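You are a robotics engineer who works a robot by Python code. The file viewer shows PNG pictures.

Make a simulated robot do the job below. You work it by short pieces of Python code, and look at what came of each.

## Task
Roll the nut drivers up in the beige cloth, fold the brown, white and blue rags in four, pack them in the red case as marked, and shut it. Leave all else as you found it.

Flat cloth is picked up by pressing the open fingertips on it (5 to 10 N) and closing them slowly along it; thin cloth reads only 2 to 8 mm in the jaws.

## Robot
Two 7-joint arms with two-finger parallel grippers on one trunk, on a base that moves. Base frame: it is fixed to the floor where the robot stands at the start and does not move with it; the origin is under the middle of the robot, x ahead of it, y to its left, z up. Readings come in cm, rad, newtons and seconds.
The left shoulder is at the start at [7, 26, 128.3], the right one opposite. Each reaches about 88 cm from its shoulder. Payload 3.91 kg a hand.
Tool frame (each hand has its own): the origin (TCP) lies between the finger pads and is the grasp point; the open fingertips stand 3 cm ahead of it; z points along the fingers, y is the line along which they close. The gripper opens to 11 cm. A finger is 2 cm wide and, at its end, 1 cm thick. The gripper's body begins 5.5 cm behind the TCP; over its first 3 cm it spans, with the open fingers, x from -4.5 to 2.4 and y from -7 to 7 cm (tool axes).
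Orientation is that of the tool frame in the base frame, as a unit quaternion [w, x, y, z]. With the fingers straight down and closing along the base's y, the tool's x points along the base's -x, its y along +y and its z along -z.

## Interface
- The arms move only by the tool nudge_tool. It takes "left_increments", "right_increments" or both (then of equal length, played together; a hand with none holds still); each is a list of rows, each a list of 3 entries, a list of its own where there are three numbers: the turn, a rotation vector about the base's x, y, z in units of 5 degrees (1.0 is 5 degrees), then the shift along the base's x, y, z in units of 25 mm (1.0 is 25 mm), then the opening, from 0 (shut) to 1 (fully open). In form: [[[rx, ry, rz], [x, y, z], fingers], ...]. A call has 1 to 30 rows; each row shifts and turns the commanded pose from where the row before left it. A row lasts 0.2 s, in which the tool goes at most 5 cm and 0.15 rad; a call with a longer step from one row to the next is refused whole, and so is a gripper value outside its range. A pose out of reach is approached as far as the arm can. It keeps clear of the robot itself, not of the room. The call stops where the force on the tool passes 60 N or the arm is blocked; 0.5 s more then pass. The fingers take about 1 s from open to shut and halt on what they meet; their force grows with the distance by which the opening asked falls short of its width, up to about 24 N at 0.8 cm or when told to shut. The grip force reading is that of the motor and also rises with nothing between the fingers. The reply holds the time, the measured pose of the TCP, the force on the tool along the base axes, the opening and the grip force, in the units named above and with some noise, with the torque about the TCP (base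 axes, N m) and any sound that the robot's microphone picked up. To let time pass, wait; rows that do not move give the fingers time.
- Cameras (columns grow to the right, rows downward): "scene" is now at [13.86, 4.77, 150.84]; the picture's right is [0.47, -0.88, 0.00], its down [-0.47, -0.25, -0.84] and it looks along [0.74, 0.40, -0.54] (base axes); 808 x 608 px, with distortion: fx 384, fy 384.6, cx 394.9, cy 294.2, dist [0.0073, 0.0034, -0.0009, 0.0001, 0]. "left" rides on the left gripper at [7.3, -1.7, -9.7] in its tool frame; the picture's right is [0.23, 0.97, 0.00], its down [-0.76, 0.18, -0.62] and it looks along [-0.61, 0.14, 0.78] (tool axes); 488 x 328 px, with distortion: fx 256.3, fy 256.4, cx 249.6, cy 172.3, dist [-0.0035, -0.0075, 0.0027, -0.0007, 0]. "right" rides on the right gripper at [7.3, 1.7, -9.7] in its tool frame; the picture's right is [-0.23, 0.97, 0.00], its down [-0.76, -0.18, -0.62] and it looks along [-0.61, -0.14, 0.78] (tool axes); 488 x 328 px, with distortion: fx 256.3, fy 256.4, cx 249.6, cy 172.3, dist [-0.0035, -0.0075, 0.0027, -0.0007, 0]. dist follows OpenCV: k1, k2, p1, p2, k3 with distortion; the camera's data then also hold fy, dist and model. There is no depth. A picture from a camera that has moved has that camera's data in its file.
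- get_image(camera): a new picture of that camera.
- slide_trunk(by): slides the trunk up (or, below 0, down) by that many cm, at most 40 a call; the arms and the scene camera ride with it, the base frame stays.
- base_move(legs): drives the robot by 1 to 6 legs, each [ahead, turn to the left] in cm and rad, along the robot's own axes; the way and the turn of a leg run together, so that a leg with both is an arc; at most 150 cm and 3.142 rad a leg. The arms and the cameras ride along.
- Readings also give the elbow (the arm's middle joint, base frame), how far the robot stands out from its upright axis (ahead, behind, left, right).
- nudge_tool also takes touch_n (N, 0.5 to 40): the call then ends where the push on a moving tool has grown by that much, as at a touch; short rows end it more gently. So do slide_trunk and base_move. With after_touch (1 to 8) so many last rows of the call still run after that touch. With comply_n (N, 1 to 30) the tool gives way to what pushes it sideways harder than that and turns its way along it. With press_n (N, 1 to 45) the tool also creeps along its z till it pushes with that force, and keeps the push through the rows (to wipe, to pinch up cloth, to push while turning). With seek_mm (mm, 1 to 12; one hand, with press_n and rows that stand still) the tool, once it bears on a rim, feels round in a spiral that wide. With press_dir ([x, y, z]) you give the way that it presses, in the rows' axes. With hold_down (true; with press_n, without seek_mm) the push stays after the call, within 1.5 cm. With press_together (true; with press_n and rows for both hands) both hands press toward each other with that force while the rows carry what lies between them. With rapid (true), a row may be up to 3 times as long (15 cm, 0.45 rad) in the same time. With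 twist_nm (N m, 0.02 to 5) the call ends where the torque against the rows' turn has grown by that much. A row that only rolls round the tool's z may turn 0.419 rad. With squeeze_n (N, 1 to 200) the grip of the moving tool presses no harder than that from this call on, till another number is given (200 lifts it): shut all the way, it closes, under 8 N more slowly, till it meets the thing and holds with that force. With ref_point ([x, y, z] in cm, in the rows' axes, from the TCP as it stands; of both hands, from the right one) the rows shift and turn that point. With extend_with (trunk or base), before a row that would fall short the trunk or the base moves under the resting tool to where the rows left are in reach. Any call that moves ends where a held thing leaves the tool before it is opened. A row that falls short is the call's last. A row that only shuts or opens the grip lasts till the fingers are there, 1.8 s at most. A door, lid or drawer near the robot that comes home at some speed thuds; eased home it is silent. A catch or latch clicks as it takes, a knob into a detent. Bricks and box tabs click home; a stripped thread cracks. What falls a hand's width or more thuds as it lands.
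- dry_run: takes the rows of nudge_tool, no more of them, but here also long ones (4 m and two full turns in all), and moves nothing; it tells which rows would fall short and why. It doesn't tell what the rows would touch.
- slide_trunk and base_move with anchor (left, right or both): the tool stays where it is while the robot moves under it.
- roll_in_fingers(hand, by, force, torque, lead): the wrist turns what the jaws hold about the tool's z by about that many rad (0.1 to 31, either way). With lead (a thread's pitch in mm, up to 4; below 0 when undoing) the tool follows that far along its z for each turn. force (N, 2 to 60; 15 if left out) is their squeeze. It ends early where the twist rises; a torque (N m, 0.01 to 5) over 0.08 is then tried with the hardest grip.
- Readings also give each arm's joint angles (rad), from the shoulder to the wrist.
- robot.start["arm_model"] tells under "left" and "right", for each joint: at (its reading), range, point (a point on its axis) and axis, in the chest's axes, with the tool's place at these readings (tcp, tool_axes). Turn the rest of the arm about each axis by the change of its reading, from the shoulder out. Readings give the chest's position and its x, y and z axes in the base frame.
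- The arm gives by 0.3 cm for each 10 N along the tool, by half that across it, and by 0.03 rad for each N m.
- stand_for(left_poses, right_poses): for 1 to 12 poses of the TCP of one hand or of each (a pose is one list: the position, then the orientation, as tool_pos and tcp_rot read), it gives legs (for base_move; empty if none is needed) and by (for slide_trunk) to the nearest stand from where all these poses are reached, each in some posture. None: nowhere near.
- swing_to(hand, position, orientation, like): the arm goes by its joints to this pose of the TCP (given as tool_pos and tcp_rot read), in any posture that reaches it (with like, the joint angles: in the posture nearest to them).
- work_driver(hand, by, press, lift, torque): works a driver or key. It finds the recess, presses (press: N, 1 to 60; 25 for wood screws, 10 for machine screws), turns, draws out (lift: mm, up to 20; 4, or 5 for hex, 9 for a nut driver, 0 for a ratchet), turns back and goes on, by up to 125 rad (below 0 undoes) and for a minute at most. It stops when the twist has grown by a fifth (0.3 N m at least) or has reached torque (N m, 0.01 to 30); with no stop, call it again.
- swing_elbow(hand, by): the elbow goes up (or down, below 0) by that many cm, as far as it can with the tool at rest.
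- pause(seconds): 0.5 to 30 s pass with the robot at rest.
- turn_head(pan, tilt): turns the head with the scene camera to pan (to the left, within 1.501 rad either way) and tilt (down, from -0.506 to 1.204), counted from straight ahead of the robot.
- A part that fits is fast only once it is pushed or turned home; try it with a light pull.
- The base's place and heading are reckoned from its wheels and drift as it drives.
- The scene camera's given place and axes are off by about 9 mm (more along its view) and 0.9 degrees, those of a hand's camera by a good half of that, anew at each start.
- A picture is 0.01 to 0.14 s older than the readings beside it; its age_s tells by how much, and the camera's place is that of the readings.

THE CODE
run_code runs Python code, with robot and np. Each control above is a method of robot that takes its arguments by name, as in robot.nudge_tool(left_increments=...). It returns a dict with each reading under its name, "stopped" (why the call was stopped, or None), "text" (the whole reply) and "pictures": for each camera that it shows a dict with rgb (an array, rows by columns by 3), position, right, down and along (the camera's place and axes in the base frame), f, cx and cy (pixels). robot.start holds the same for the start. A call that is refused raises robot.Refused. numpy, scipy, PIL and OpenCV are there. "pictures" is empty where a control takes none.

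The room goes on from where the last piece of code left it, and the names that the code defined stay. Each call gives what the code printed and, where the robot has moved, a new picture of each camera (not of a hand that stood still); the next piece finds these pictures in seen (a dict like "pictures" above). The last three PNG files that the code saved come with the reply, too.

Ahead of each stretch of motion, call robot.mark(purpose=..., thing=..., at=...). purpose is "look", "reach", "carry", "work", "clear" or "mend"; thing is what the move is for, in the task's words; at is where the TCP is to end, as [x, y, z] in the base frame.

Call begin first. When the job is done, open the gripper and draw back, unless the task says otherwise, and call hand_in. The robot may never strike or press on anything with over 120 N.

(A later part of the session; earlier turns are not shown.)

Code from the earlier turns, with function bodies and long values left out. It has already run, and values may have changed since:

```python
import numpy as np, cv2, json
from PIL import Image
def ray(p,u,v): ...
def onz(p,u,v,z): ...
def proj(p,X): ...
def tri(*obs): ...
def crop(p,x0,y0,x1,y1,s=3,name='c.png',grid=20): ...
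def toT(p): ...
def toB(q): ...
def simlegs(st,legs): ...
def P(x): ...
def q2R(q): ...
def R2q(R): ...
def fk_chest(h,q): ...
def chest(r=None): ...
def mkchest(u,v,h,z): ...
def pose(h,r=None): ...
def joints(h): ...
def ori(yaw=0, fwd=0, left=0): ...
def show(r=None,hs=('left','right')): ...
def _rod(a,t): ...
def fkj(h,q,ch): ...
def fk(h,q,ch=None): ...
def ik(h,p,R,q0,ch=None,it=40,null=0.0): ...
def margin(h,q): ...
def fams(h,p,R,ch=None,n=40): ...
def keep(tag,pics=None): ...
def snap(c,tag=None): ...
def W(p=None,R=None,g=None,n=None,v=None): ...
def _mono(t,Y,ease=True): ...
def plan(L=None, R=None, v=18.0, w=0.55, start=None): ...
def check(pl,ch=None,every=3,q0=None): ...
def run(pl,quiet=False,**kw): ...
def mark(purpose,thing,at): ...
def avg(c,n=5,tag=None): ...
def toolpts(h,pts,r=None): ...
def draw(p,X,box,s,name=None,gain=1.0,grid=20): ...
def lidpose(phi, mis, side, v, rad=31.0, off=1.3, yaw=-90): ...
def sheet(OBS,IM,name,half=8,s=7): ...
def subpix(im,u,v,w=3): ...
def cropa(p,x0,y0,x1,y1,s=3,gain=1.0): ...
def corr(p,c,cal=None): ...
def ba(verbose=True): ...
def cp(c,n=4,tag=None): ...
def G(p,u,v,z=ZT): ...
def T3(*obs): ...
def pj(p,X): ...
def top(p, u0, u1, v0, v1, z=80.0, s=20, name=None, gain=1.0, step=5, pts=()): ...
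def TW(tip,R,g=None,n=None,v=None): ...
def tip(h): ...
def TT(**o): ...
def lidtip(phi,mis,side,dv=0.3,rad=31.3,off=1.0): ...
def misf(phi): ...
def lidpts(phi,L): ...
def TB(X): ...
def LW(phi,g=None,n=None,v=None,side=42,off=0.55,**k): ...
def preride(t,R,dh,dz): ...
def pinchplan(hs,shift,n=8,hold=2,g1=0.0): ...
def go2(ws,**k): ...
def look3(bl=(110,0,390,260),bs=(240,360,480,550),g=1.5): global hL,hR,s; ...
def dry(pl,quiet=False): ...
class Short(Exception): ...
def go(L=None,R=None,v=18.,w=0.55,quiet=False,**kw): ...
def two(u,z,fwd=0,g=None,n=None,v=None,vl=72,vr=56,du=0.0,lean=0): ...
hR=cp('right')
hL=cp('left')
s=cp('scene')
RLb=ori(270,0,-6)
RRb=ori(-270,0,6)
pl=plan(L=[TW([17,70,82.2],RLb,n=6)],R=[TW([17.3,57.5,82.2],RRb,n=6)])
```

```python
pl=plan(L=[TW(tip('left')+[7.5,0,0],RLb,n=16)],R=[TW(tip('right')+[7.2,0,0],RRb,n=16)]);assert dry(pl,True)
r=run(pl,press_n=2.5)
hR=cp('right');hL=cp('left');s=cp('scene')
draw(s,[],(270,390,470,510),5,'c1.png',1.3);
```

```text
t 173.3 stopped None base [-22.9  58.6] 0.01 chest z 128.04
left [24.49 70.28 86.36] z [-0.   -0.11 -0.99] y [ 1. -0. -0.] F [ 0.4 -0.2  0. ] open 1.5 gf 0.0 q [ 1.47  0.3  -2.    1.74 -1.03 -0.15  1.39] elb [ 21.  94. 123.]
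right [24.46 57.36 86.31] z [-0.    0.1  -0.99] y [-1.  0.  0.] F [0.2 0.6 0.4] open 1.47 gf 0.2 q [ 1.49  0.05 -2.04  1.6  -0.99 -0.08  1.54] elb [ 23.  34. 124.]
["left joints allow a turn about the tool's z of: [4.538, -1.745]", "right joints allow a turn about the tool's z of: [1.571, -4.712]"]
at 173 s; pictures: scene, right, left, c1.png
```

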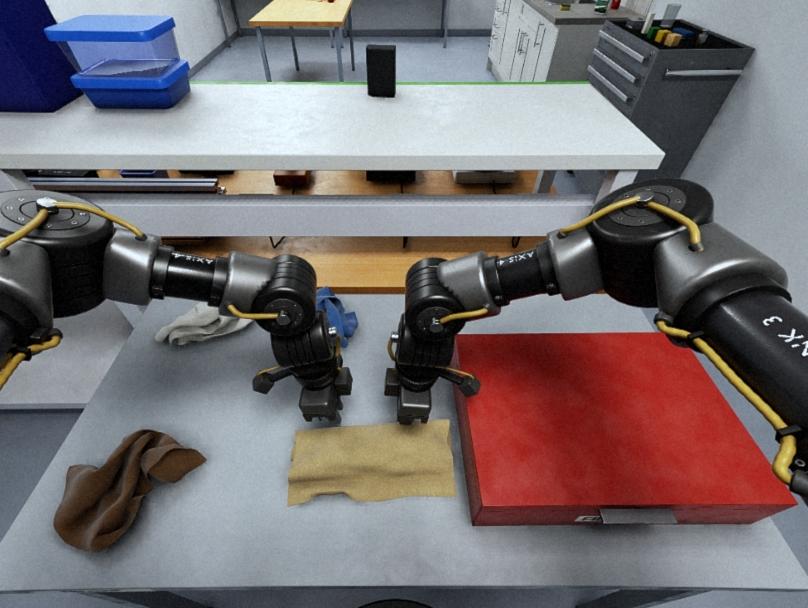

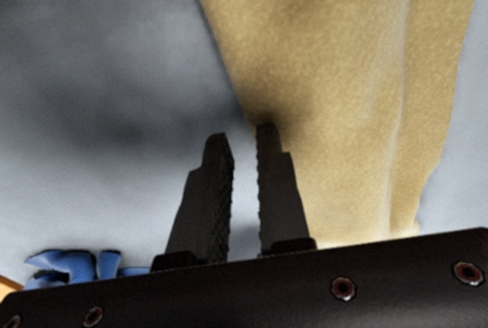

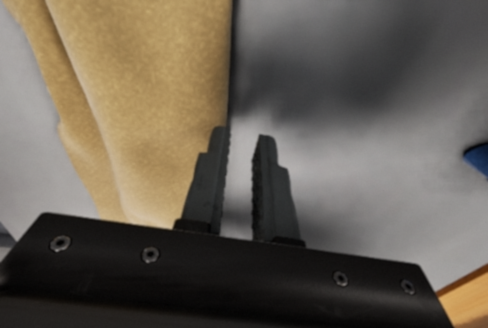

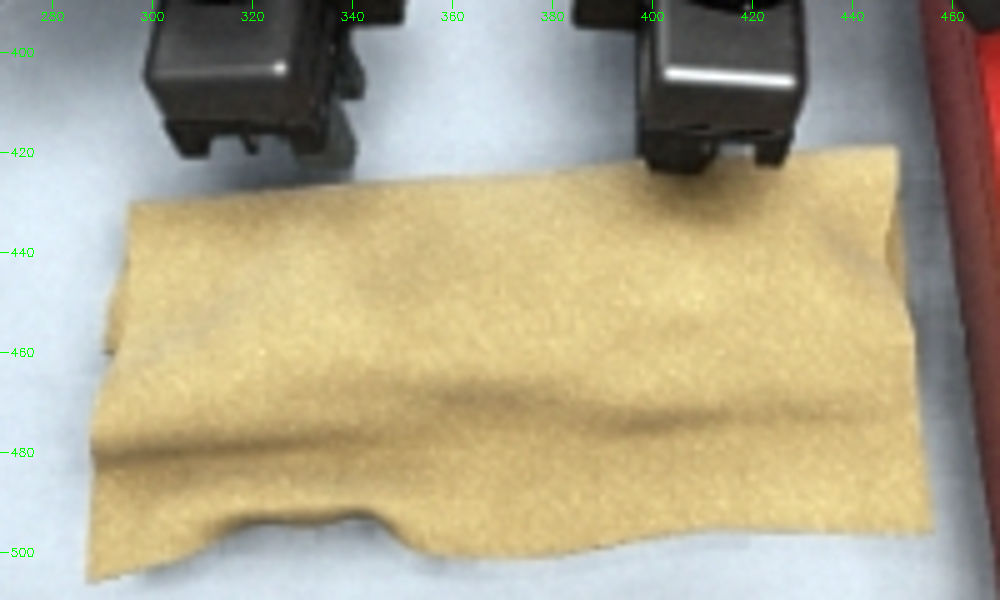

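```python
for n,(u,v) in dict(cL=(287,505.5),e74=(303,502),e70=(325,493),e62=(380,501),e57=(415,496),cR=(456,496)).items(): print(n,G(s,u,v,80.2))
print('far',[G(s,u,v,81.6) for u,v in ((296,430),(360,424.5),(448,419))])
RLb=ori(270,0,-2);RRb=ori(-270,0,2)
go(L=[TW([22,71,86.3],ori(270,0,-5),0.4,n=2),TW([13.5,74,85.5],RLb,0,n=4),TW([12.3,74.3,80.45],RLb,n=4)],R=[TW([22,57,86.3],ori(-270,0,5),0.4,n=2),TW([14.2,56,85.5],RRb,0,n=4),TW([13.2,55.5,80.45],RRb,n=4)],v=14,quiet=True)
pl=plan(L=[W(n=2),TW(tip('left')+[-4.0,0,0],RLb,n=7)],R=[W(n=2),TW(tip('right')+[-5.0,0,0],RRb,n=7)]);assert dry(pl,True)
r=run(pl,press_n=4)
go(L=[TW([9,73.5,85],ori(270,0,-4),n=3),TW([14,70.5,86],ori(270,0,-6),1.5,n=2)],R=[TW([9,56,85],ori(-270,0,4),n=3),TW([14,57.3,86],ori(-270,0,6),1.5,n=2)],v=14,quiet=True)
hR=cp('right');hL=cp('left');s=cp('scene')
Image.fromarray(np.hstack([top(hL,4,28,46,82,81.2,16,step=2,gain=1.3),top(hR,4,28,46,82,81.2,16,step=2,gain=1.3)])).save('c1.png')
```

```text
cL [10.34 76.49 80.2 ]
e74 [10.88 74.03 80.2 ]
e70 [12.26 70.69 80.2 ]
e62 [11.2  61.66 80.2 ]
e57 [12.03 56.01 80.2 ]
cR [12.14 49.35 80.2 ]
far [array([22.19, 77.13, 81.6 ]), array([23.39, 65.76, 81.6 ]), array([24.7 , 49.75, 81.6 ])]
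t 178.0 stopped None base [-22.9  58.6] 0.01 chest z 127.99
left [ 8.34 74.34 83.19] z [ 0.01 -0.03 -1.  ] y [ 1.   -0.    0.01] F [ 1.6 -0.   3.4] open 0.0 gf 19.3 q [ 1.33  0.32 -2.11  2.21 -1.16 -0.55  1.82] elb [ 19.  94. 118.]
right [ 8.34 55.37 83.19] z [-0.    0.04 -1.  ] y [-1. -0.  0.] F [1.2 0.5 3.2] open 0.0 gf 18.9 q [ 1.36 -0.03 -2.1   2.02 -1.13 -0.43  2.02] elb [ 21.  37. 119.]
["left joints allow a turn about the tool's z of: [4.712, -1.222]", "right joints allow a turn about the tool's z of: [1.047, -5.061]"]
at 180 s; pictures: scene, right, left, c1.png
```

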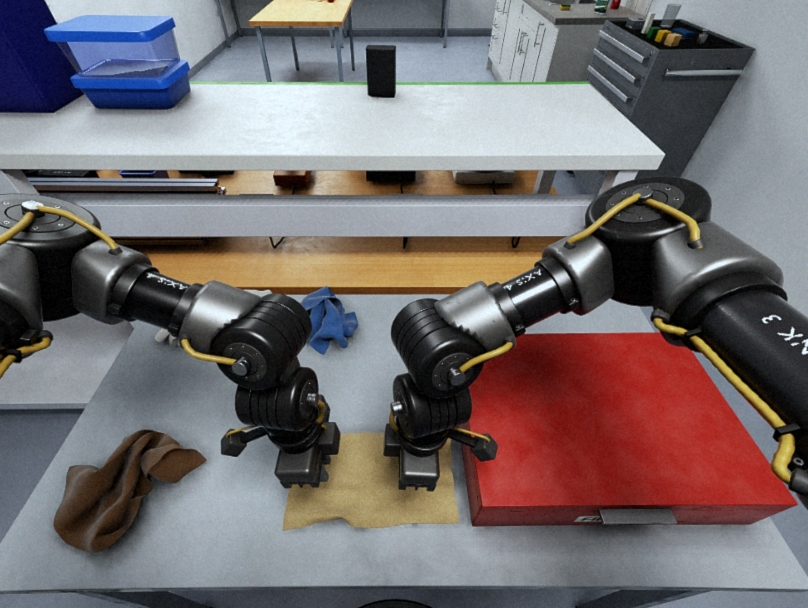

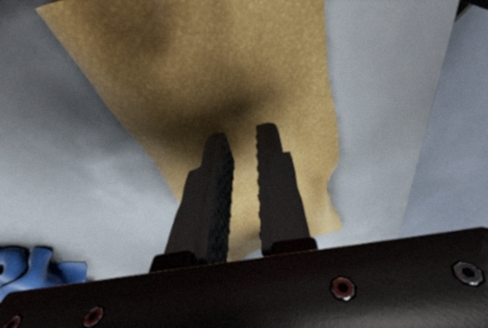

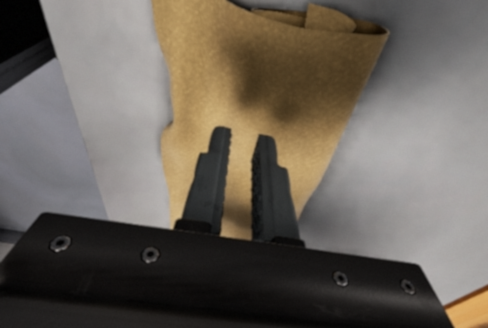

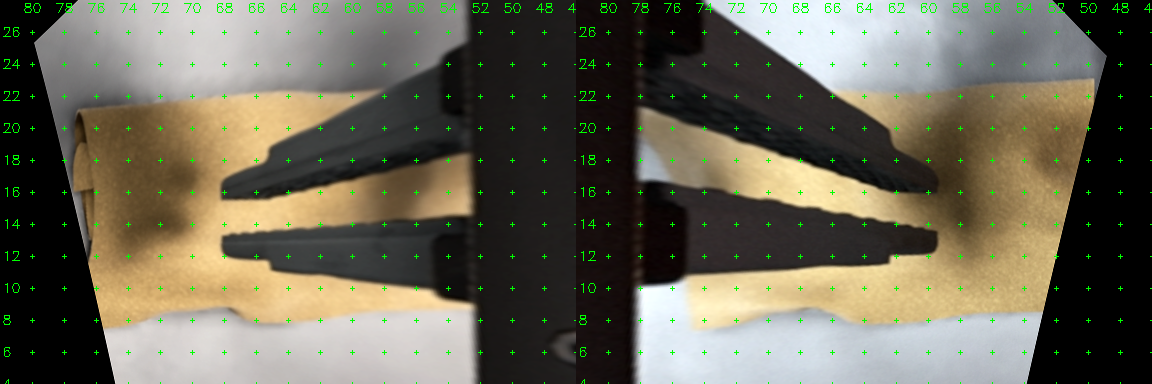

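```python
print([G(s,u,v,80.2) for u,v in ((283,530),(305,525),(415,524),(458,523))])
mark("mend","the beige cloth",[33,55.5,84])
def two(u,z,fwd=0,g=None,n=None,v=None,vl=72,vr=56,du=0.0,lean=0):
    return TW([u-du,vl,z],ori(270,fwd,-lean),g,n,v),TW([u+du,vr,z],ori(-270,fwd,lean),g,n,v)
K=dict(vl=73,vr=55.5,du=0.3)
go2([two(10.3,84,0,g=3.1,n=3,**K),two(9.9,80.45,0,g=3.1,n=3,**K)],v=10,quiet=True)
r=run(pinchplan(('left','right'),{'left':[1.2,0,0],'right':[1.2,0,0]},n=6,hold=2),press_n=7)
go2([two(11.2,82.5,0,n=2,**K),two(13,87,-3,n=3,**K),two(17.5,90.5,-8,n=2,**K),two(23,91.3,-14,n=2,**K),two(29,89,-18,n=3,**K)],v=14)
hR=cp('right');hL=cp('left');s=cp('scene')
draw(s,[],(270,360,470,510),5,'c1.png',1.3);
```

```text
[array([ 6.96, 76.37, 80.2 ]), array([ 7.68, 73.12, 80.2 ]), array([ 8.06, 56.07, 80.2 ]), array([ 8.31, 49.39, 80.2 ])]
t 183.6 stopped None base [-22.9  58.6] 0.01 chest z 128.06
left [10.54 73.07 83.15] z [ 0. -0. -1.] y [1. 0. 0.] F [-0.7 -0.2  6.2] open 0.22 gf 23.5 q [ 1.35  0.28 -2.09  2.12 -1.17 -0.48  1.79] elb [ 20.  93. 118.]
right [11.17 55.49 83.15] z [ 0.    0.01 -1.  ] y [-1. -0. -0.] F [-1.3  0.2  5.9] open 0.22 gf 24.1 q [ 1.38 -0.02 -2.09  1.93 -1.14 -0.36  1.93] elb [ 22.  37. 119.]
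["left joints allow a turn about the tool's z of: [4.887, -1.222]", "right joints allow a turn about the tool's z of: [1.047, -5.061]"]
t 186.9 stopped None base [-22.9  58.6] 0.01 chest z 128.12
left [29.81 72.99 91.64] z [-0.31  0.   -0.95] y [ 0.95  0.   -0.31] F [ 0.9 -0.  -0.4] open 0.22 gf 24.2 q [ 1.58  0.15 -2.05  1.26 -1.26  0.43  1.09] elb [ 22.  88. 127.]
right [30.42 55.5  91.58] z [-0.31 -0.01 -0.95] y [-0.95  0.    0.31] F [ 0.1  0.8 -0.9] open 0.22 gf 23.5 q [ 1.57 -0.11 -2.11  1.03 -1.23  0.56  1.17] elb [ 22.  40. 126.]
["left joints allow a turn about the tool's z of: [4.363, -1.92]", "right joints allow a turn about the tool's z of: [1.92, -4.538]"]
at 187 s; pictures: scene, right, left, c1.png
```

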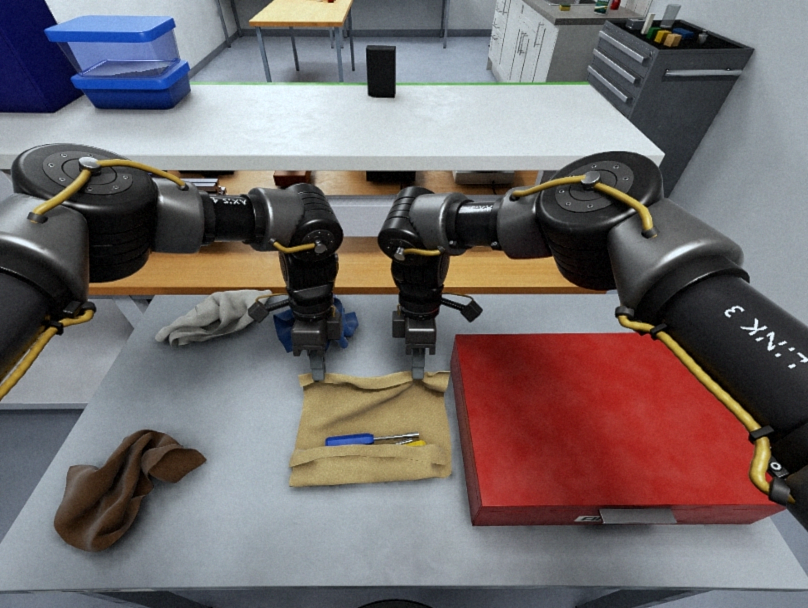

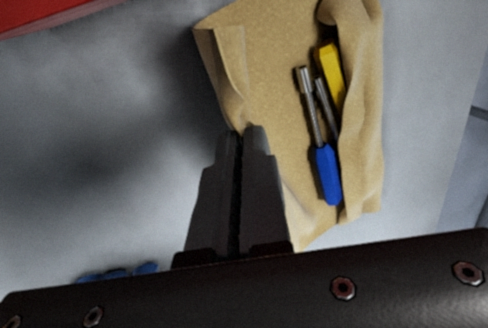

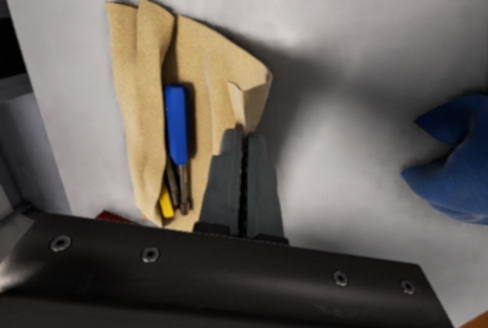

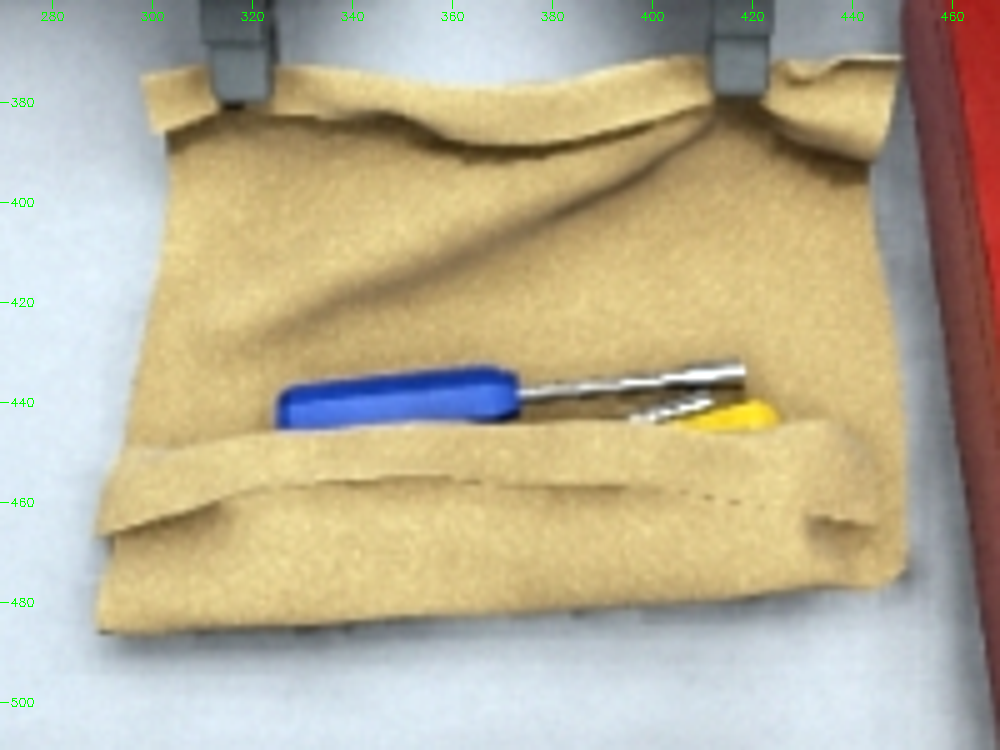

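```python
go2([two(32.8,85.3,-14,n=2,**K),two(34.9,81.0,-8,n=3,**K)],v=12,quiet=True)
go2([two(34.9,81.4,-8,g=2.6,n=3,**K),two(33.5,85.5,-4,g=4,n=2,**K)],v=12,quiet=True)
K2=dict(vl=69.5,vr=58,du=0.5,lean=9)
go2([two(24,87.5,0,g=9,n=3,vl=71,vr=57,lean=5),two(18,85,0,g=10.6,n=3,**K2)],v=16)
hR=cp('right');hL=cp('left');s=cp('scene')
Image.fromarray(np.hstack([top(hL,8,40,46,82,81.2,16,step=2,gain=1.4),top(hR,8,40,46,82,81.2,16,step=2,gain=1.4)])).save('c1.png')
```

```text
t 191.9 stopped None base [-22.9  58.6] 0.01 chest z 128.05
left [17.49 69.95 87.92] z [-0.   -0.16 -0.99] y [ 1.  0. -0.] F [ 0.6 -0.4  0.2] open 10.63 gf 0.0 q [ 1.48  0.35 -2.    2.02 -1.02 -0.28  1.58] elb [ 20.  96. 123.]
right [18.47 57.6  87.99] z [-0.    0.15 -0.99] y [-1.  0.  0.] F [0.5 0.7 0.7] open 10.6 gf 0.1 q [ 1.47  0.1  -1.96  1.85 -1.05 -0.23  1.7 ] elb [ 23.  32. 123.]
["left joints allow a turn about the tool's z of: [4.712, -1.396]", "right joints allow a turn about the tool's z of: [1.396, -4.887]"]
at 192 s; pictures: scene, right, left, c1.png
```

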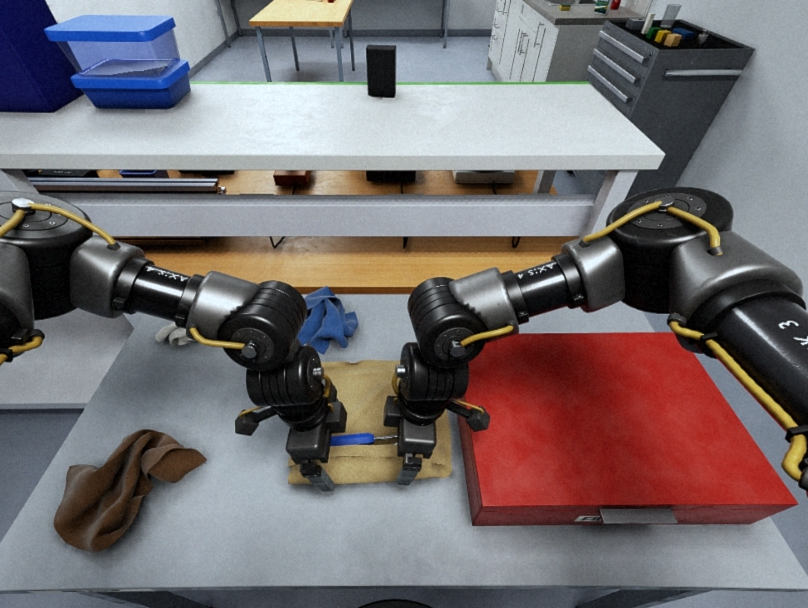

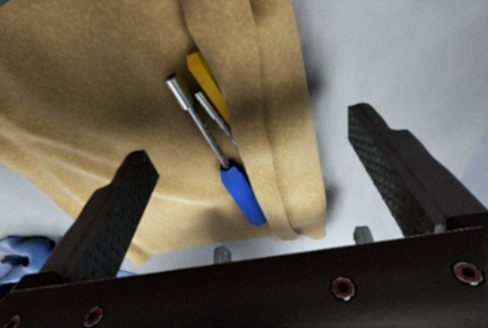

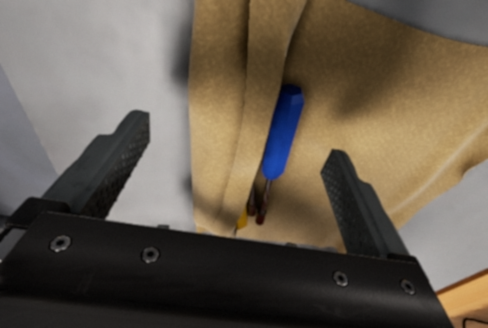

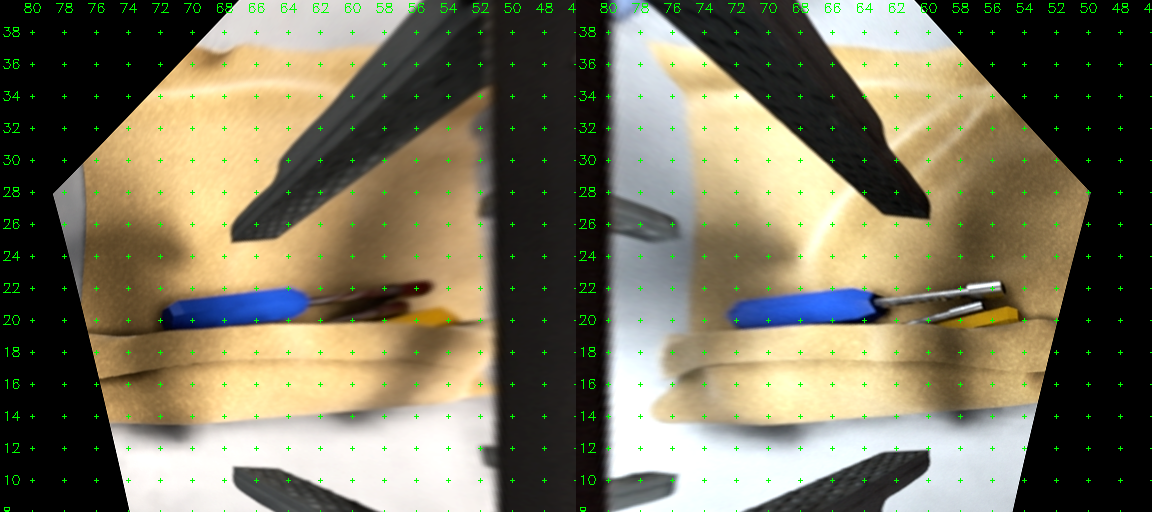

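```python
RLb=ori(270,0,-9);RRb=ori(-270,0,9)
go(L=[TW([17.6,69.5,80.55],RLb,10.2,n=4),TW([16.75,69.5,80.55],RLb,6.5,n=6),W(n=2)],R=[TW([18.5,58,80.55],RRb,10.0,n=4),TW([17.45,58,80.55],RRb,6.1,n=6),W(n=2)],v=10)
go(L=[TW([16.9,69.5,81.5],RLb,7.4,n=2),TW([17.5,70,86],ori(270,0,-7),7,n=3)],R=[TW([17.6,58,81.5],RRb,7.0,n=2),TW([18,57.5,86],ori(-270,0,7),7,n=3)],v=12,quiet=True)
hR=cp('right');hL=cp('left');s=cp('scene')
Image.fromarray(np.hstack([top(hL,10,28,46,82,82,16,step=2,gain=1.4),top(hR,10,28,46,82,82,16,step=2,gain=1.4)])).save('c1.png')
```

```text
t 195.6 stopped None base [-22.9  58.6] 0.01 chest z 128.04
left [16.76 70.05 83.48] z [-0.01 -0.16 -0.99] y [ 1.   -0.   -0.01] F [ 0.7 -0.4  0.1] open 6.53 gf 0.2 q [ 1.37  0.35 -2.03  1.95 -0.97 -0.35  1.49] elb [ 20.  95. 120.]
right [17.53 57.44 83.46] z [-0.    0.16 -0.99] y [-1.  0.  0.] F [0.7 0.6 0.5] open 6.16 gf 0.8 q [ 1.37  0.1  -2.    1.78 -1.   -0.3   1.63] elb [ 22.  32. 119.]
["left joints allow a turn about the tool's z of: [4.538, -1.571]", "right joints allow a turn about the tool's z of: [1.396, -4.887]"]
at 197 s; pictures: scene, right, left, c1.png
```

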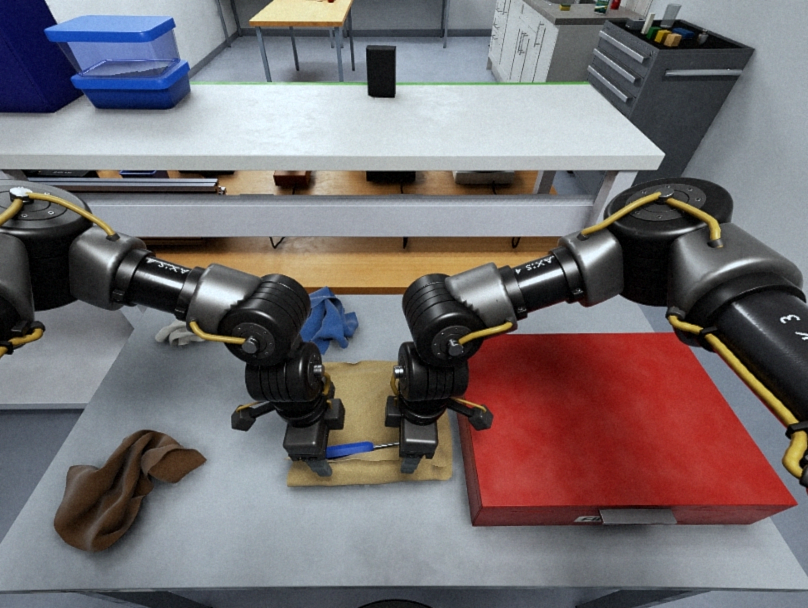

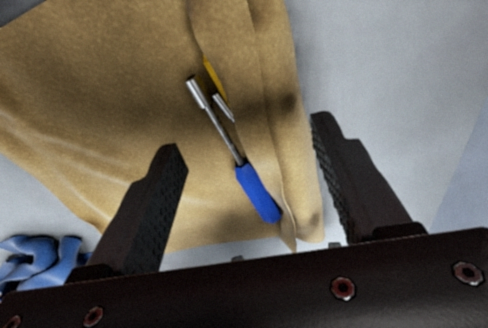

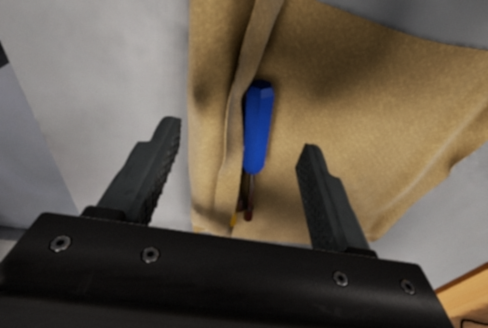

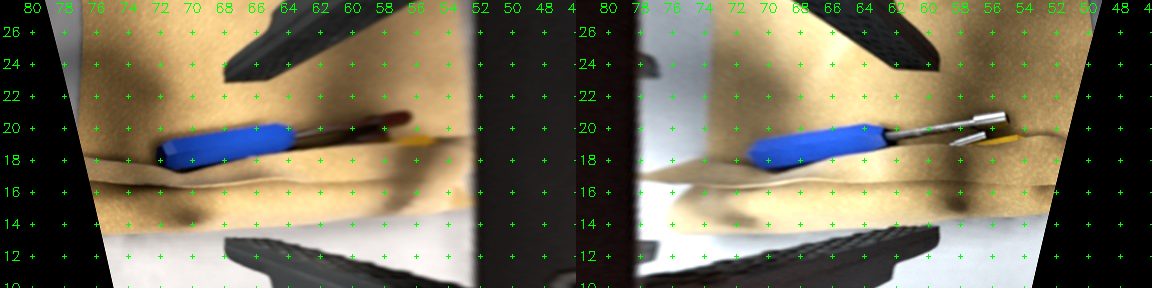

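```python
Image.fromarray(np.hstack([draw(hL,[],(170,0,310,240),4,gain=1.5),draw(hR,[],(175,20,335,260),4,gain=1.5)])).save('c1.png')
draw(s,[],(280,425,460,495),6,'c2.png',1.3);
```

```text
at 197 s; pictures: c1.png, c2.png
```

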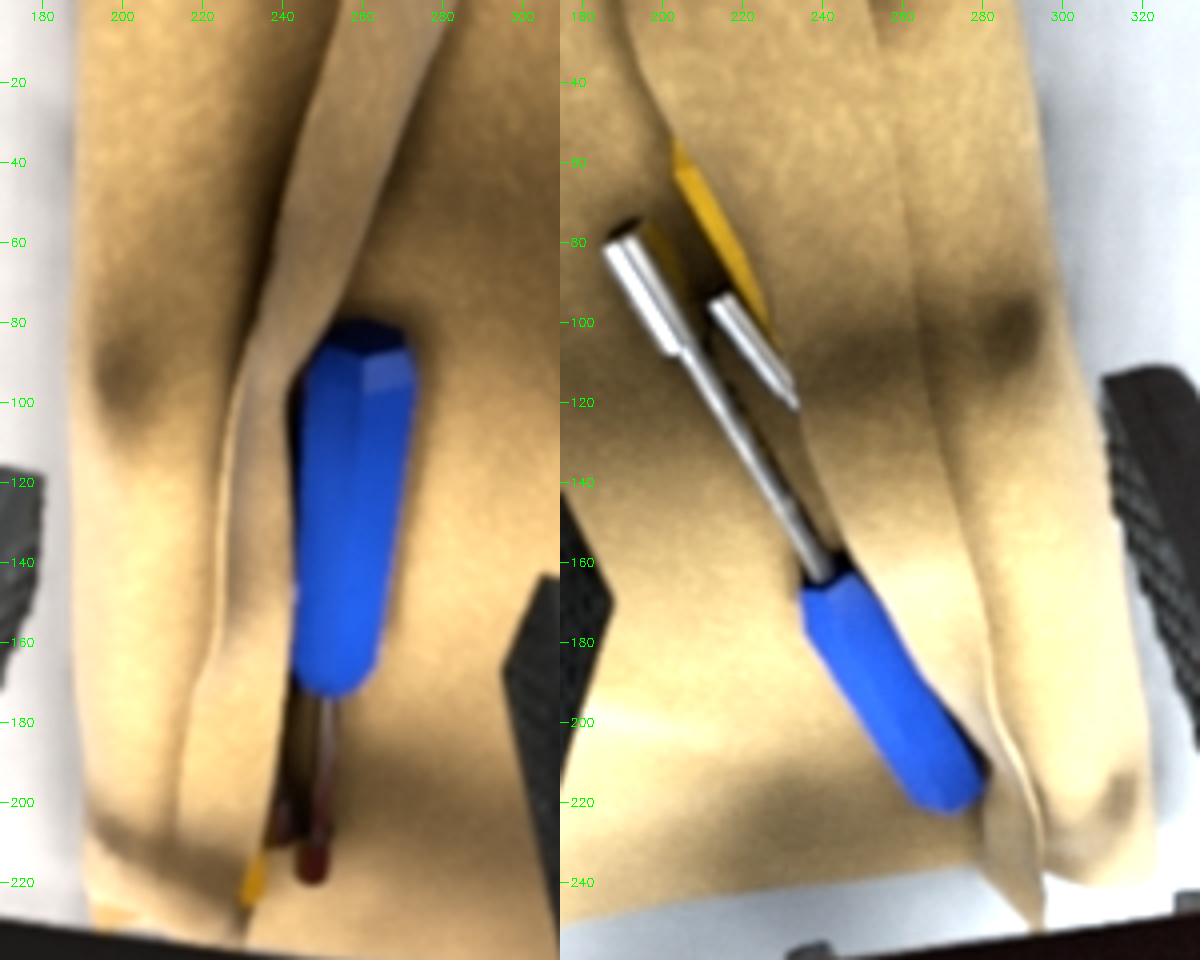

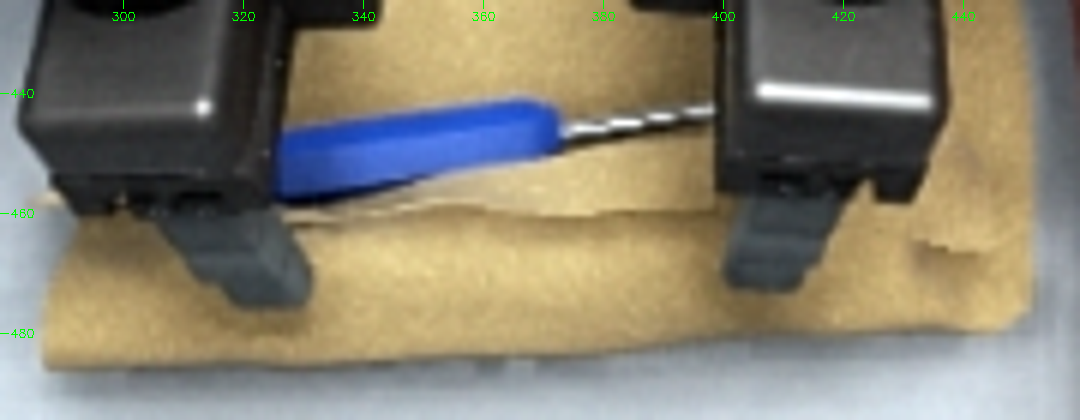

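```python
def curve3(pa,ptsa,pb,ptsb):
    # match points of a curve in picture a with the polyline of the same curve in picture b
    ptsb=np.array(ptsb,float);dense=np.vstack([np.linspace(ptsb[i],ptsb[i+1],25) for i in range(len(ptsb)-1)]);out=[]
    for a in ptsa:
        best=min(((tri((pa,*a),(pb,*b))) for b in dense),key=lambda t:t[1][0]);out.append((toT(best[0]).round(1).tolist(),best[1][0]))
    return out
eR=[(251,20),(257,50),(262,90),(268,125),(277,160),(283,190),(292,215),(295,235),(295,252)]
eL=[(254,0),(246,30),(238,65),(231,85),(226,110),(224,140),(223,160),(218,175),(213,205)]
eS=[(325,462),(335,461.5),(345,459.5),(355,458.5),(365,460),(375,460.5),(398,459.5)]
print(curve3(s,eS,hR,eR));print(curve3(s,eS,hL,eL))
print('red socket',T3((hR,214,94),(hL,240,209)),'blue socket',T3((hR,190,79),(hL,247,219)),'blue end',T3((hR,270,221),(hL,260,82)),'corner L',T3((hR,295,252),(s,287,457.5)))
```

```text
[([16.4, 71.0, 82.4], 0.01), ([16.3, 69.3, 82.8], 0.0), ([16.4, 67.6, 83.6], 0.01), ([16.5, 65.9, 83.8], 0.0), ([16.7, 64.3, 82.9], 0.0), ([16.7, 62.6, 82.7], 0.01), ([16.7, 58.8, 83.2], 0.01)]
[([16.3, 71.0, 82.6], 0.01), ([16.4, 69.3, 82.8], 0.01), ([16.6, 67.6, 83.2], 0.01), ([16.8, 66.0, 83.2], 0.01), ([16.7, 64.3, 82.7], 0.0), ([16.7, 62.7, 82.7], 0.0), ([16.8, 58.8, 82.6], 0.1)]
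red socket (array([19.82, 56.89, 81.03]), [0.04, 0.04]) blue socket (array([20.91, 55.48, 81.2 ]), [0.03, 0.03]) blue end (array([18.48, 71.75, 81.39]), [0.25, 0.25]) corner L (array([16.96, 77.48, 82.33]), [0.13, 0.13])
at 197 s; pictures: none, as the robot has not moved
```

```python
RLc=ori(270,0,-3);RRc=ori(-270,0,3)
go(L=[TW([18.1,70.5,84],RLc,5,n=3),TW([18.15,70.5,82.35],RLc,n=2),TW([22.2,70.5,82.28],RLc,n=7),W(n=1)],R=[TW([18.5,56.5,84],RRc,5,n=3),TW([18.55,56.5,82.35],RRc,n=2),TW([22.9,56.5,82.28],RRc,n=7),W(n=1)],v=10)
hR=cp('right');hL=cp('left');s=cp('scene')
Image.fromarray(np.hstack([top(hL,10,28,46,82,81,16,step=2,gain=1.4),top(hR,10,28,46,82,81,16,step=2,gain=1.4)])).save('c1.png')
draw(s,[],(280,410,460,495),5,'c2.png',1.3);
```

```text
t 200.2 stopped None base [-22.9  58.6] 0.01 chest z 128.12
left [22.11 70.65 85.24] z [ 0.   -0.05 -1.  ] y [ 1. -0.  0.] F [ 0.5 -0.   0.4] open 4.97 gf 0.1 q [ 1.46  0.27 -2.05  1.79 -1.05 -0.2   1.48] elb [ 21.  93. 123.]
right [22.88 56.39 85.26] z [-0.    0.06 -1.  ] y [-1. -0.  0.] F [-0.   1.   0.9] open 5.02 gf 0.2 q [ 1.46  0.05 -2.02  1.62 -1.06 -0.14  1.57] elb [ 22.  34. 122.]
["left joints allow a turn about the tool's z of: [4.538, -1.571]", "right joints allow a turn about the tool's z of: [1.571, -4.712]"]
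at 200 s; pictures: scene, right, left, c1.png, c2.png
```

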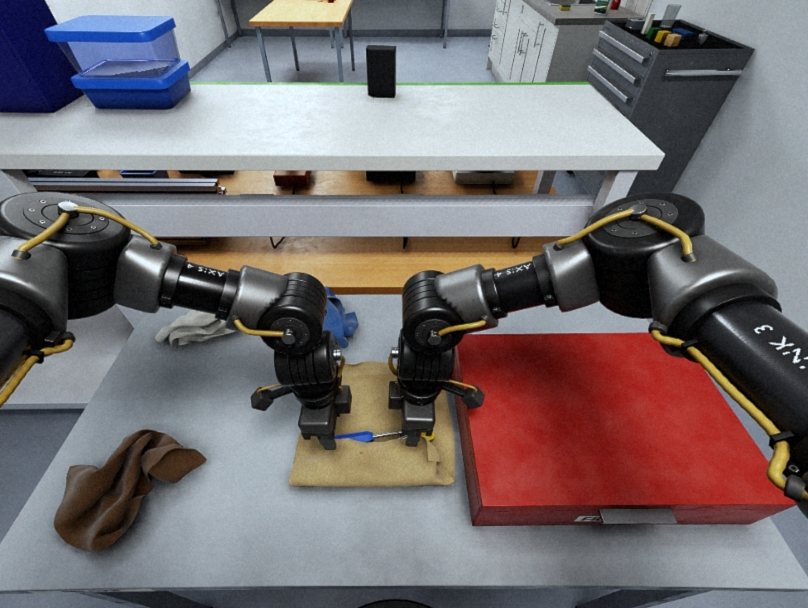

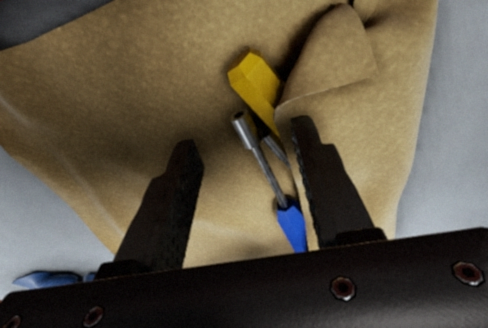

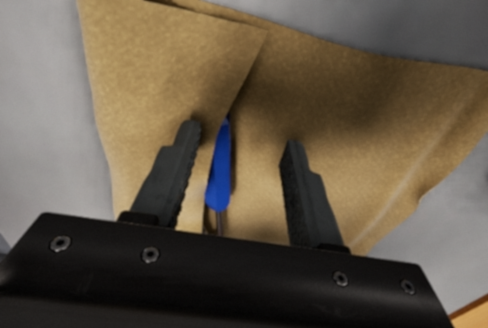

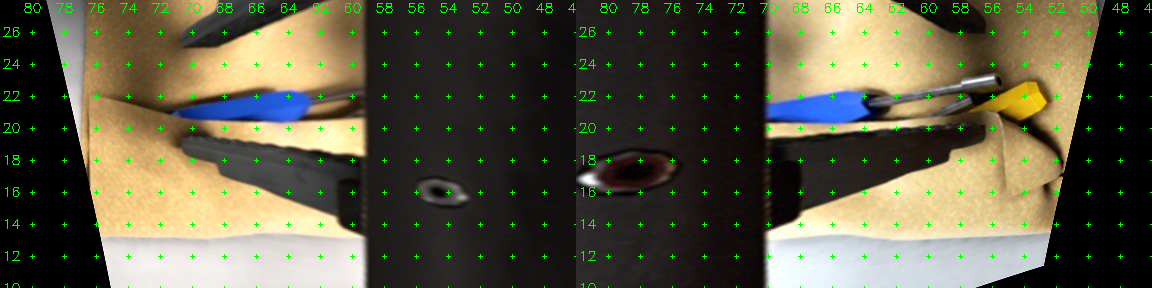

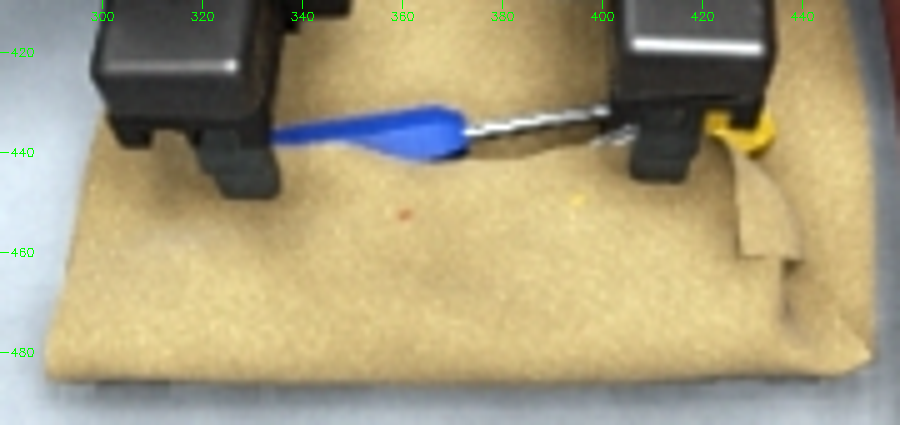

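```python
print(T3((hR,240,116),(s,403,430)) , G(hR,240,116,81.1),G(hR,240,65,81))
RLb=ori(270,0,-8);RRb=ori(-270,0,8)
go(L=[TW([21.9,70.3,84.2],RLc,5.5,n=2),TW([18.5,69,85],RLb,10.9,n=4),TW([18.3,69,80.55],RLb,10.9,n=4),TW([16.5,69,80.55],RLb,6.8,n=8),W(n=2)],
   R=[TW([22.7,56.5,84.2],RRc,5.5,n=2),TW([18.7,57,85],RRb,11,n=4),TW([18.45,57,80.55],RRb,11,n=4),TW([16.4,57,80.55],RRb,6.6,n=8),W(n=2)],v=12)
hR=cp('right');hL=cp('left');s=cp('scene')
Image.fromarray(np.hstack([top(hL,10,28,46,82,81.3,16,step=2,gain=1.6),top(hR,10,28,46,82,81.3,16,step=2,gain=1.6)])).save('c1.png')
```

```text
(array([23.78, 57.7 , 77.85]), [0.5, 0.5]) [22.86 55.64 81.1 ] [22.2  53.07 81.  ]
t 204.9 stopped None base [-22.9  58.6] 0.01 chest z 128.0
left [16.56 69.34 83.52] z [ 0.01 -0.14 -0.99] y [1.   0.   0.01] F [ 1.6 -0.1  0.4] open 6.8 gf 0.4 q [ 1.38  0.31 -2.04  1.95 -0.99 -0.36  1.54] elb [ 20.  94. 120.]
right [16.4  56.5  83.52] z [ 0.    0.14 -0.99] y [-1. -0. -0.] F [0.1 0.8 0.3] open 6.67 gf 0.6 q [ 1.38  0.1  -2.02  1.84 -1.01 -0.33  1.68] elb [ 22.  32. 120.]
["left joints allow a turn about the tool's z of: [4.712, -1.571]", "right joints allow a turn about the tool's z of: [1.396, -4.887]"]
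at 205 s; pictures: scene, right, left, c1.png
```

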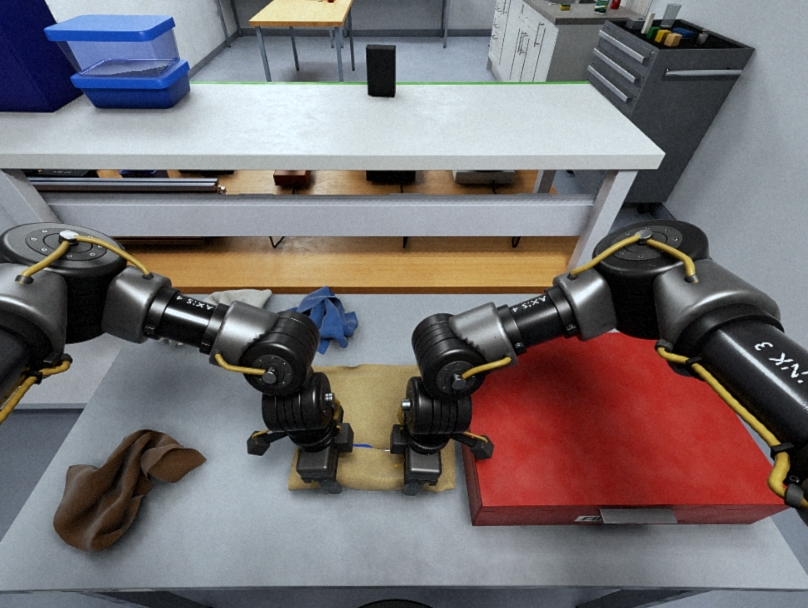

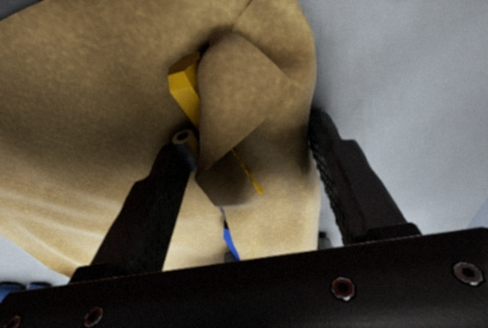

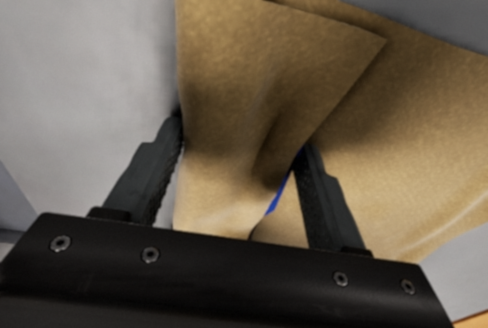

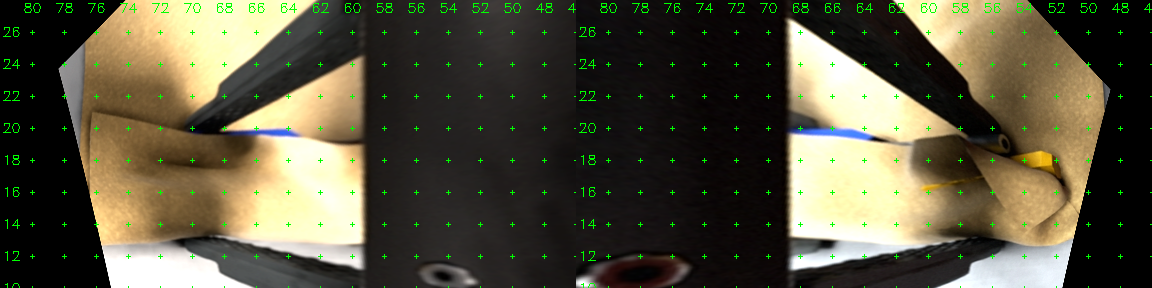

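```python
go(L=[TW([16.55,69,80.9],RLb,7.6,n=2),TW([16.6,69.3,84.5],RLb,7.8,n=3),TW([26,71.5,87],ori(270,0,-3),3.2,n=3),TW([33.5,72,85.5],ori(270),3.2,n=3)],
   R=[TW([16.45,57,80.9],RRb,7.4,n=2),TW([16.5,56.8,84.5],RRb,7.6,n=3),TW([26,56,87],ori(-270,0,3),3.2,n=3),TW([33.8,56,85.5],ori(-270),3.2,n=3)],v=16,quiet=True)
hR=cp('right');hL=cp('left');s=cp('scene')
Image.fromarray(np.hstack([top(hL,18,42,46,82,80.2,16,step=2,gain=1.3),top(hR,18,42,46,82,80.2,16,step=2,gain=1.3)])).save('c1.png')
top(s,8,40,44,82,81,22,'c2.png',step=2);
```

```text
at 208 s; pictures: scene, right, left, c1.png, c2.png
```

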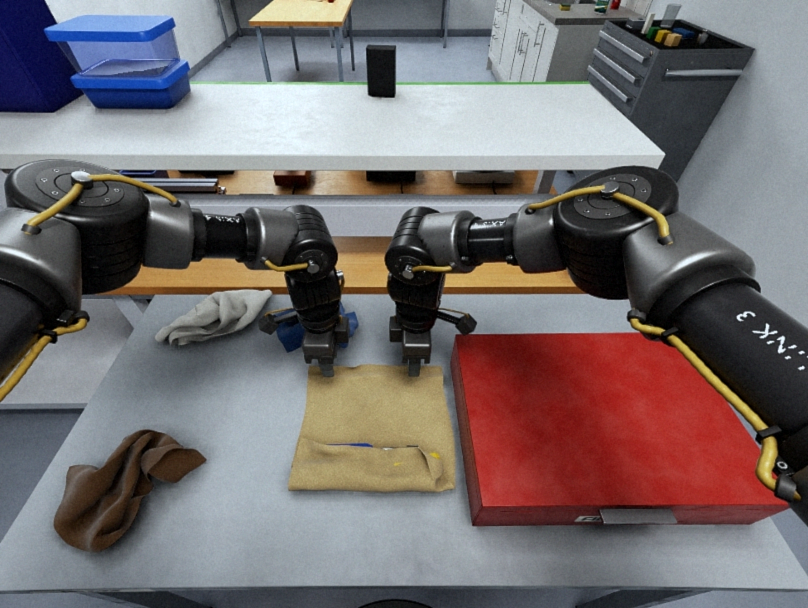

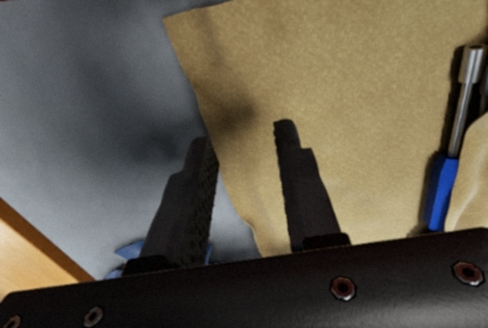

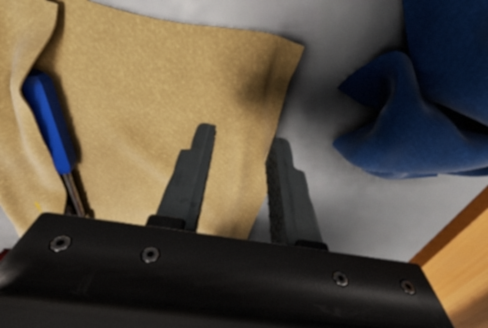

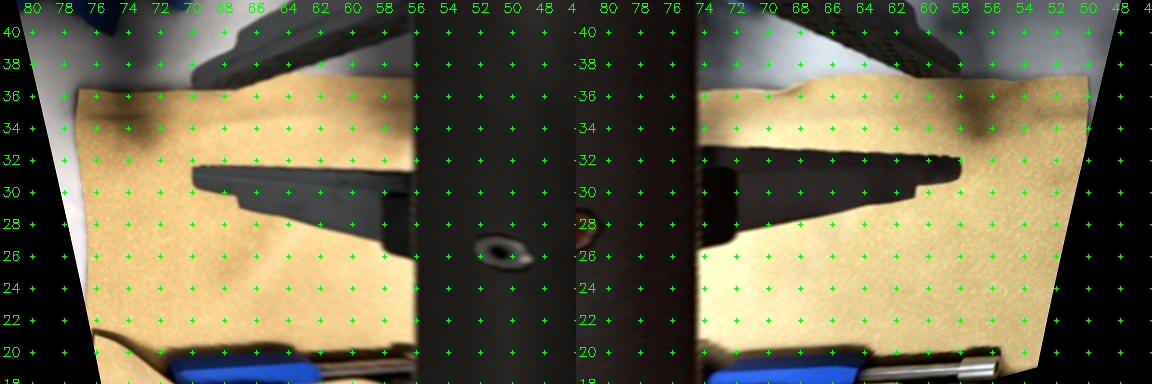

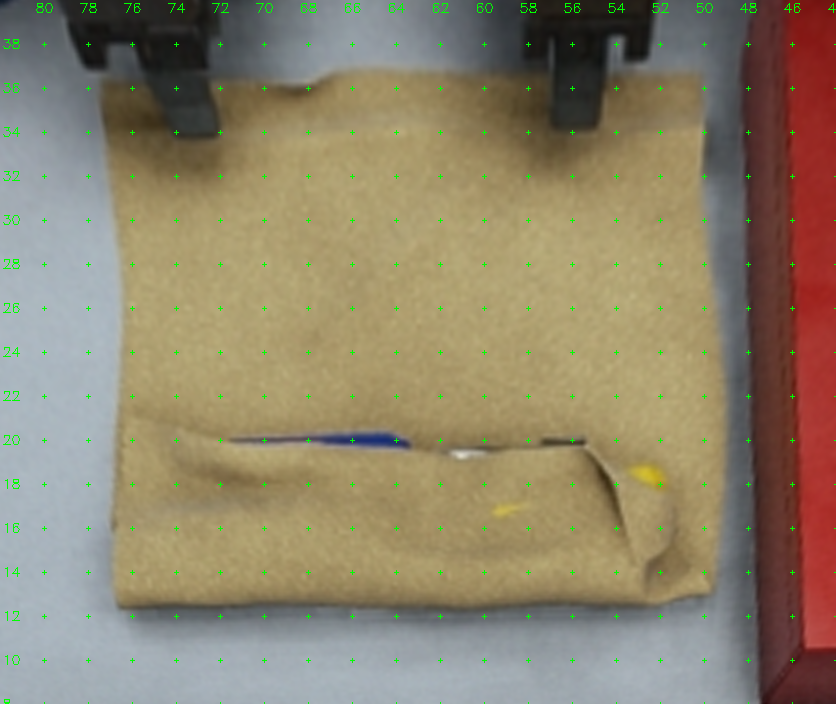

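```python
K=dict(vl=72,vr=56,du=0.3)
go2([two(34.55,80.45,0,g=3.1,v=9,**K)],quiet=True)
mark("work","the beige cloth",[9.5,56,84])
r=run(pinchplan(('left','right'),{'left':[-1.2,0,0],'right':[-1.2,0,0]},n=6,hold=2),press_n=7,quiet=True);print(r['left_opening'],r['right_opening'])
def arc(th,L,rr=1.15,c=(19,81.15)):
    t=np.radians(th);return c[0]+rr*np.sin(t)+(L-rr*t)*np.cos(t),c[1]-rr*np.cos(t)+(L-rr*t)*np.sin(t)
ws=[two(*arc(th,L),fw,n=n,lean=ln,**K) for th,L,fw,n,ln in ((10,13.9,0,2,0),(35,13.6,1,2,1),(62,13.5,3,2,2),(90,13.6,4,2,3),(118,13.9,5,2,5),(143,14.1,5,2,6),(165,14.0,5,2,6))]
ws+=[two(9.4,82.3,4,n=2,lean=6,**K),two(10.0,81.0,4,n=2,lean=6,**K)]
go2(ws,v=18)
hR=cp('right');hL=cp('left')
Image.fromarray(np.hstack([top(hL,4,26,46,82,81.3,16,step=2,gain=1.5),top(hR,4,26,46,82,81.3,16,step=2,gain=1.5)])).save('c1.png')
```

```text
0.62 0.22
t 213.1 stopped stopped in row 3 (left hand): the held thing left the tool; the commanded pose is now the measured one base [-22.9  58.6] 0.01 chest z 128.04
left [31.6  72.04 86.95] z [ 0.   -0.01 -1.  ] y [1. 0. 0.] F [ 1.  -0.1  0. ] open 0.2 gf 24.2 q [ 1.51  0.22 -2.04  1.44 -1.08  0.    1.23] elb [ 22.  91. 124.]
right [32.14 55.99 86.95] z [ 0. -0. -1.] y [-1.  0. -0.] F [ 0.1  0.5 -0.2] open 0.22 gf 23.9 q [ 1.49 -0.02 -2.02  1.24 -1.12  0.06  1.31] elb [ 22.  37. 124.]
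["left joints allow a turn about the tool's z of: [4.363, -1.92]", "right joints allow a turn about the tool's z of: [1.92, -4.538]", 'stopped in row 3 (left hand): the held thing left the tool; the commanded pose is now the measured one']
t 213.1 stopped stopped in row 3 (left hand): the held thing left the tool; the commanded pose is now the measured one base [-22.9  58.6] 0.01 chest z 128.04
left [31.6  72.04 86.95] z [ 0.   -0.01 -1.  ] y [1. 0. 0.] F [ 1.  -0.1  0. ] open 0.2 gf 24.2 q [ 1.51  0.22 -2.04  1.44 -1.08  0.    1.23] elb [ 22.  91. 124.]
right [32.14 55.99 86.95] z [ 0. -0. -1.] y [-1.  0. -0.] F [ 0.1  0.5 -0.2] open 0.22 gf 23.9 q [ 1.49 -0.02 -2.02  1.24 -1.12  0.06  1.31] elb [ 22.  37. 124.]
["left joints allow a turn about the tool's z of: [4.363, -1.92]", "right joints allow a turn about the tool's z of: [1.92, -4.538]", 'stopped in row 3 (left hand): the held thing left the tool; the commanded pose is now the measured one']
Traceback (most recent call last):
  File "code85", line 10, in <module>
    go2(ws,v=18)
    ~~~^^^^^^^^^
  File "code56", line 4, in go2
    def go2(ws,**k): return go(L=[w[0] for w in ws],R=[w[1] for w in ws],**k)
                            ~~^^^^^^^^^^^^^^^^^^^^^^^^^^^^^^^^^^^^^^^^^^^^^^^
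  File "code65", line 15, in go
    if r['stopped'] or 'out of reach' in r['text']: show();raise Short('stopped')
                                                           ^^^^^^^^^^^^^^^^^^^^^^
Short: stopped
at 213 s; pictures: scene, right, left
```

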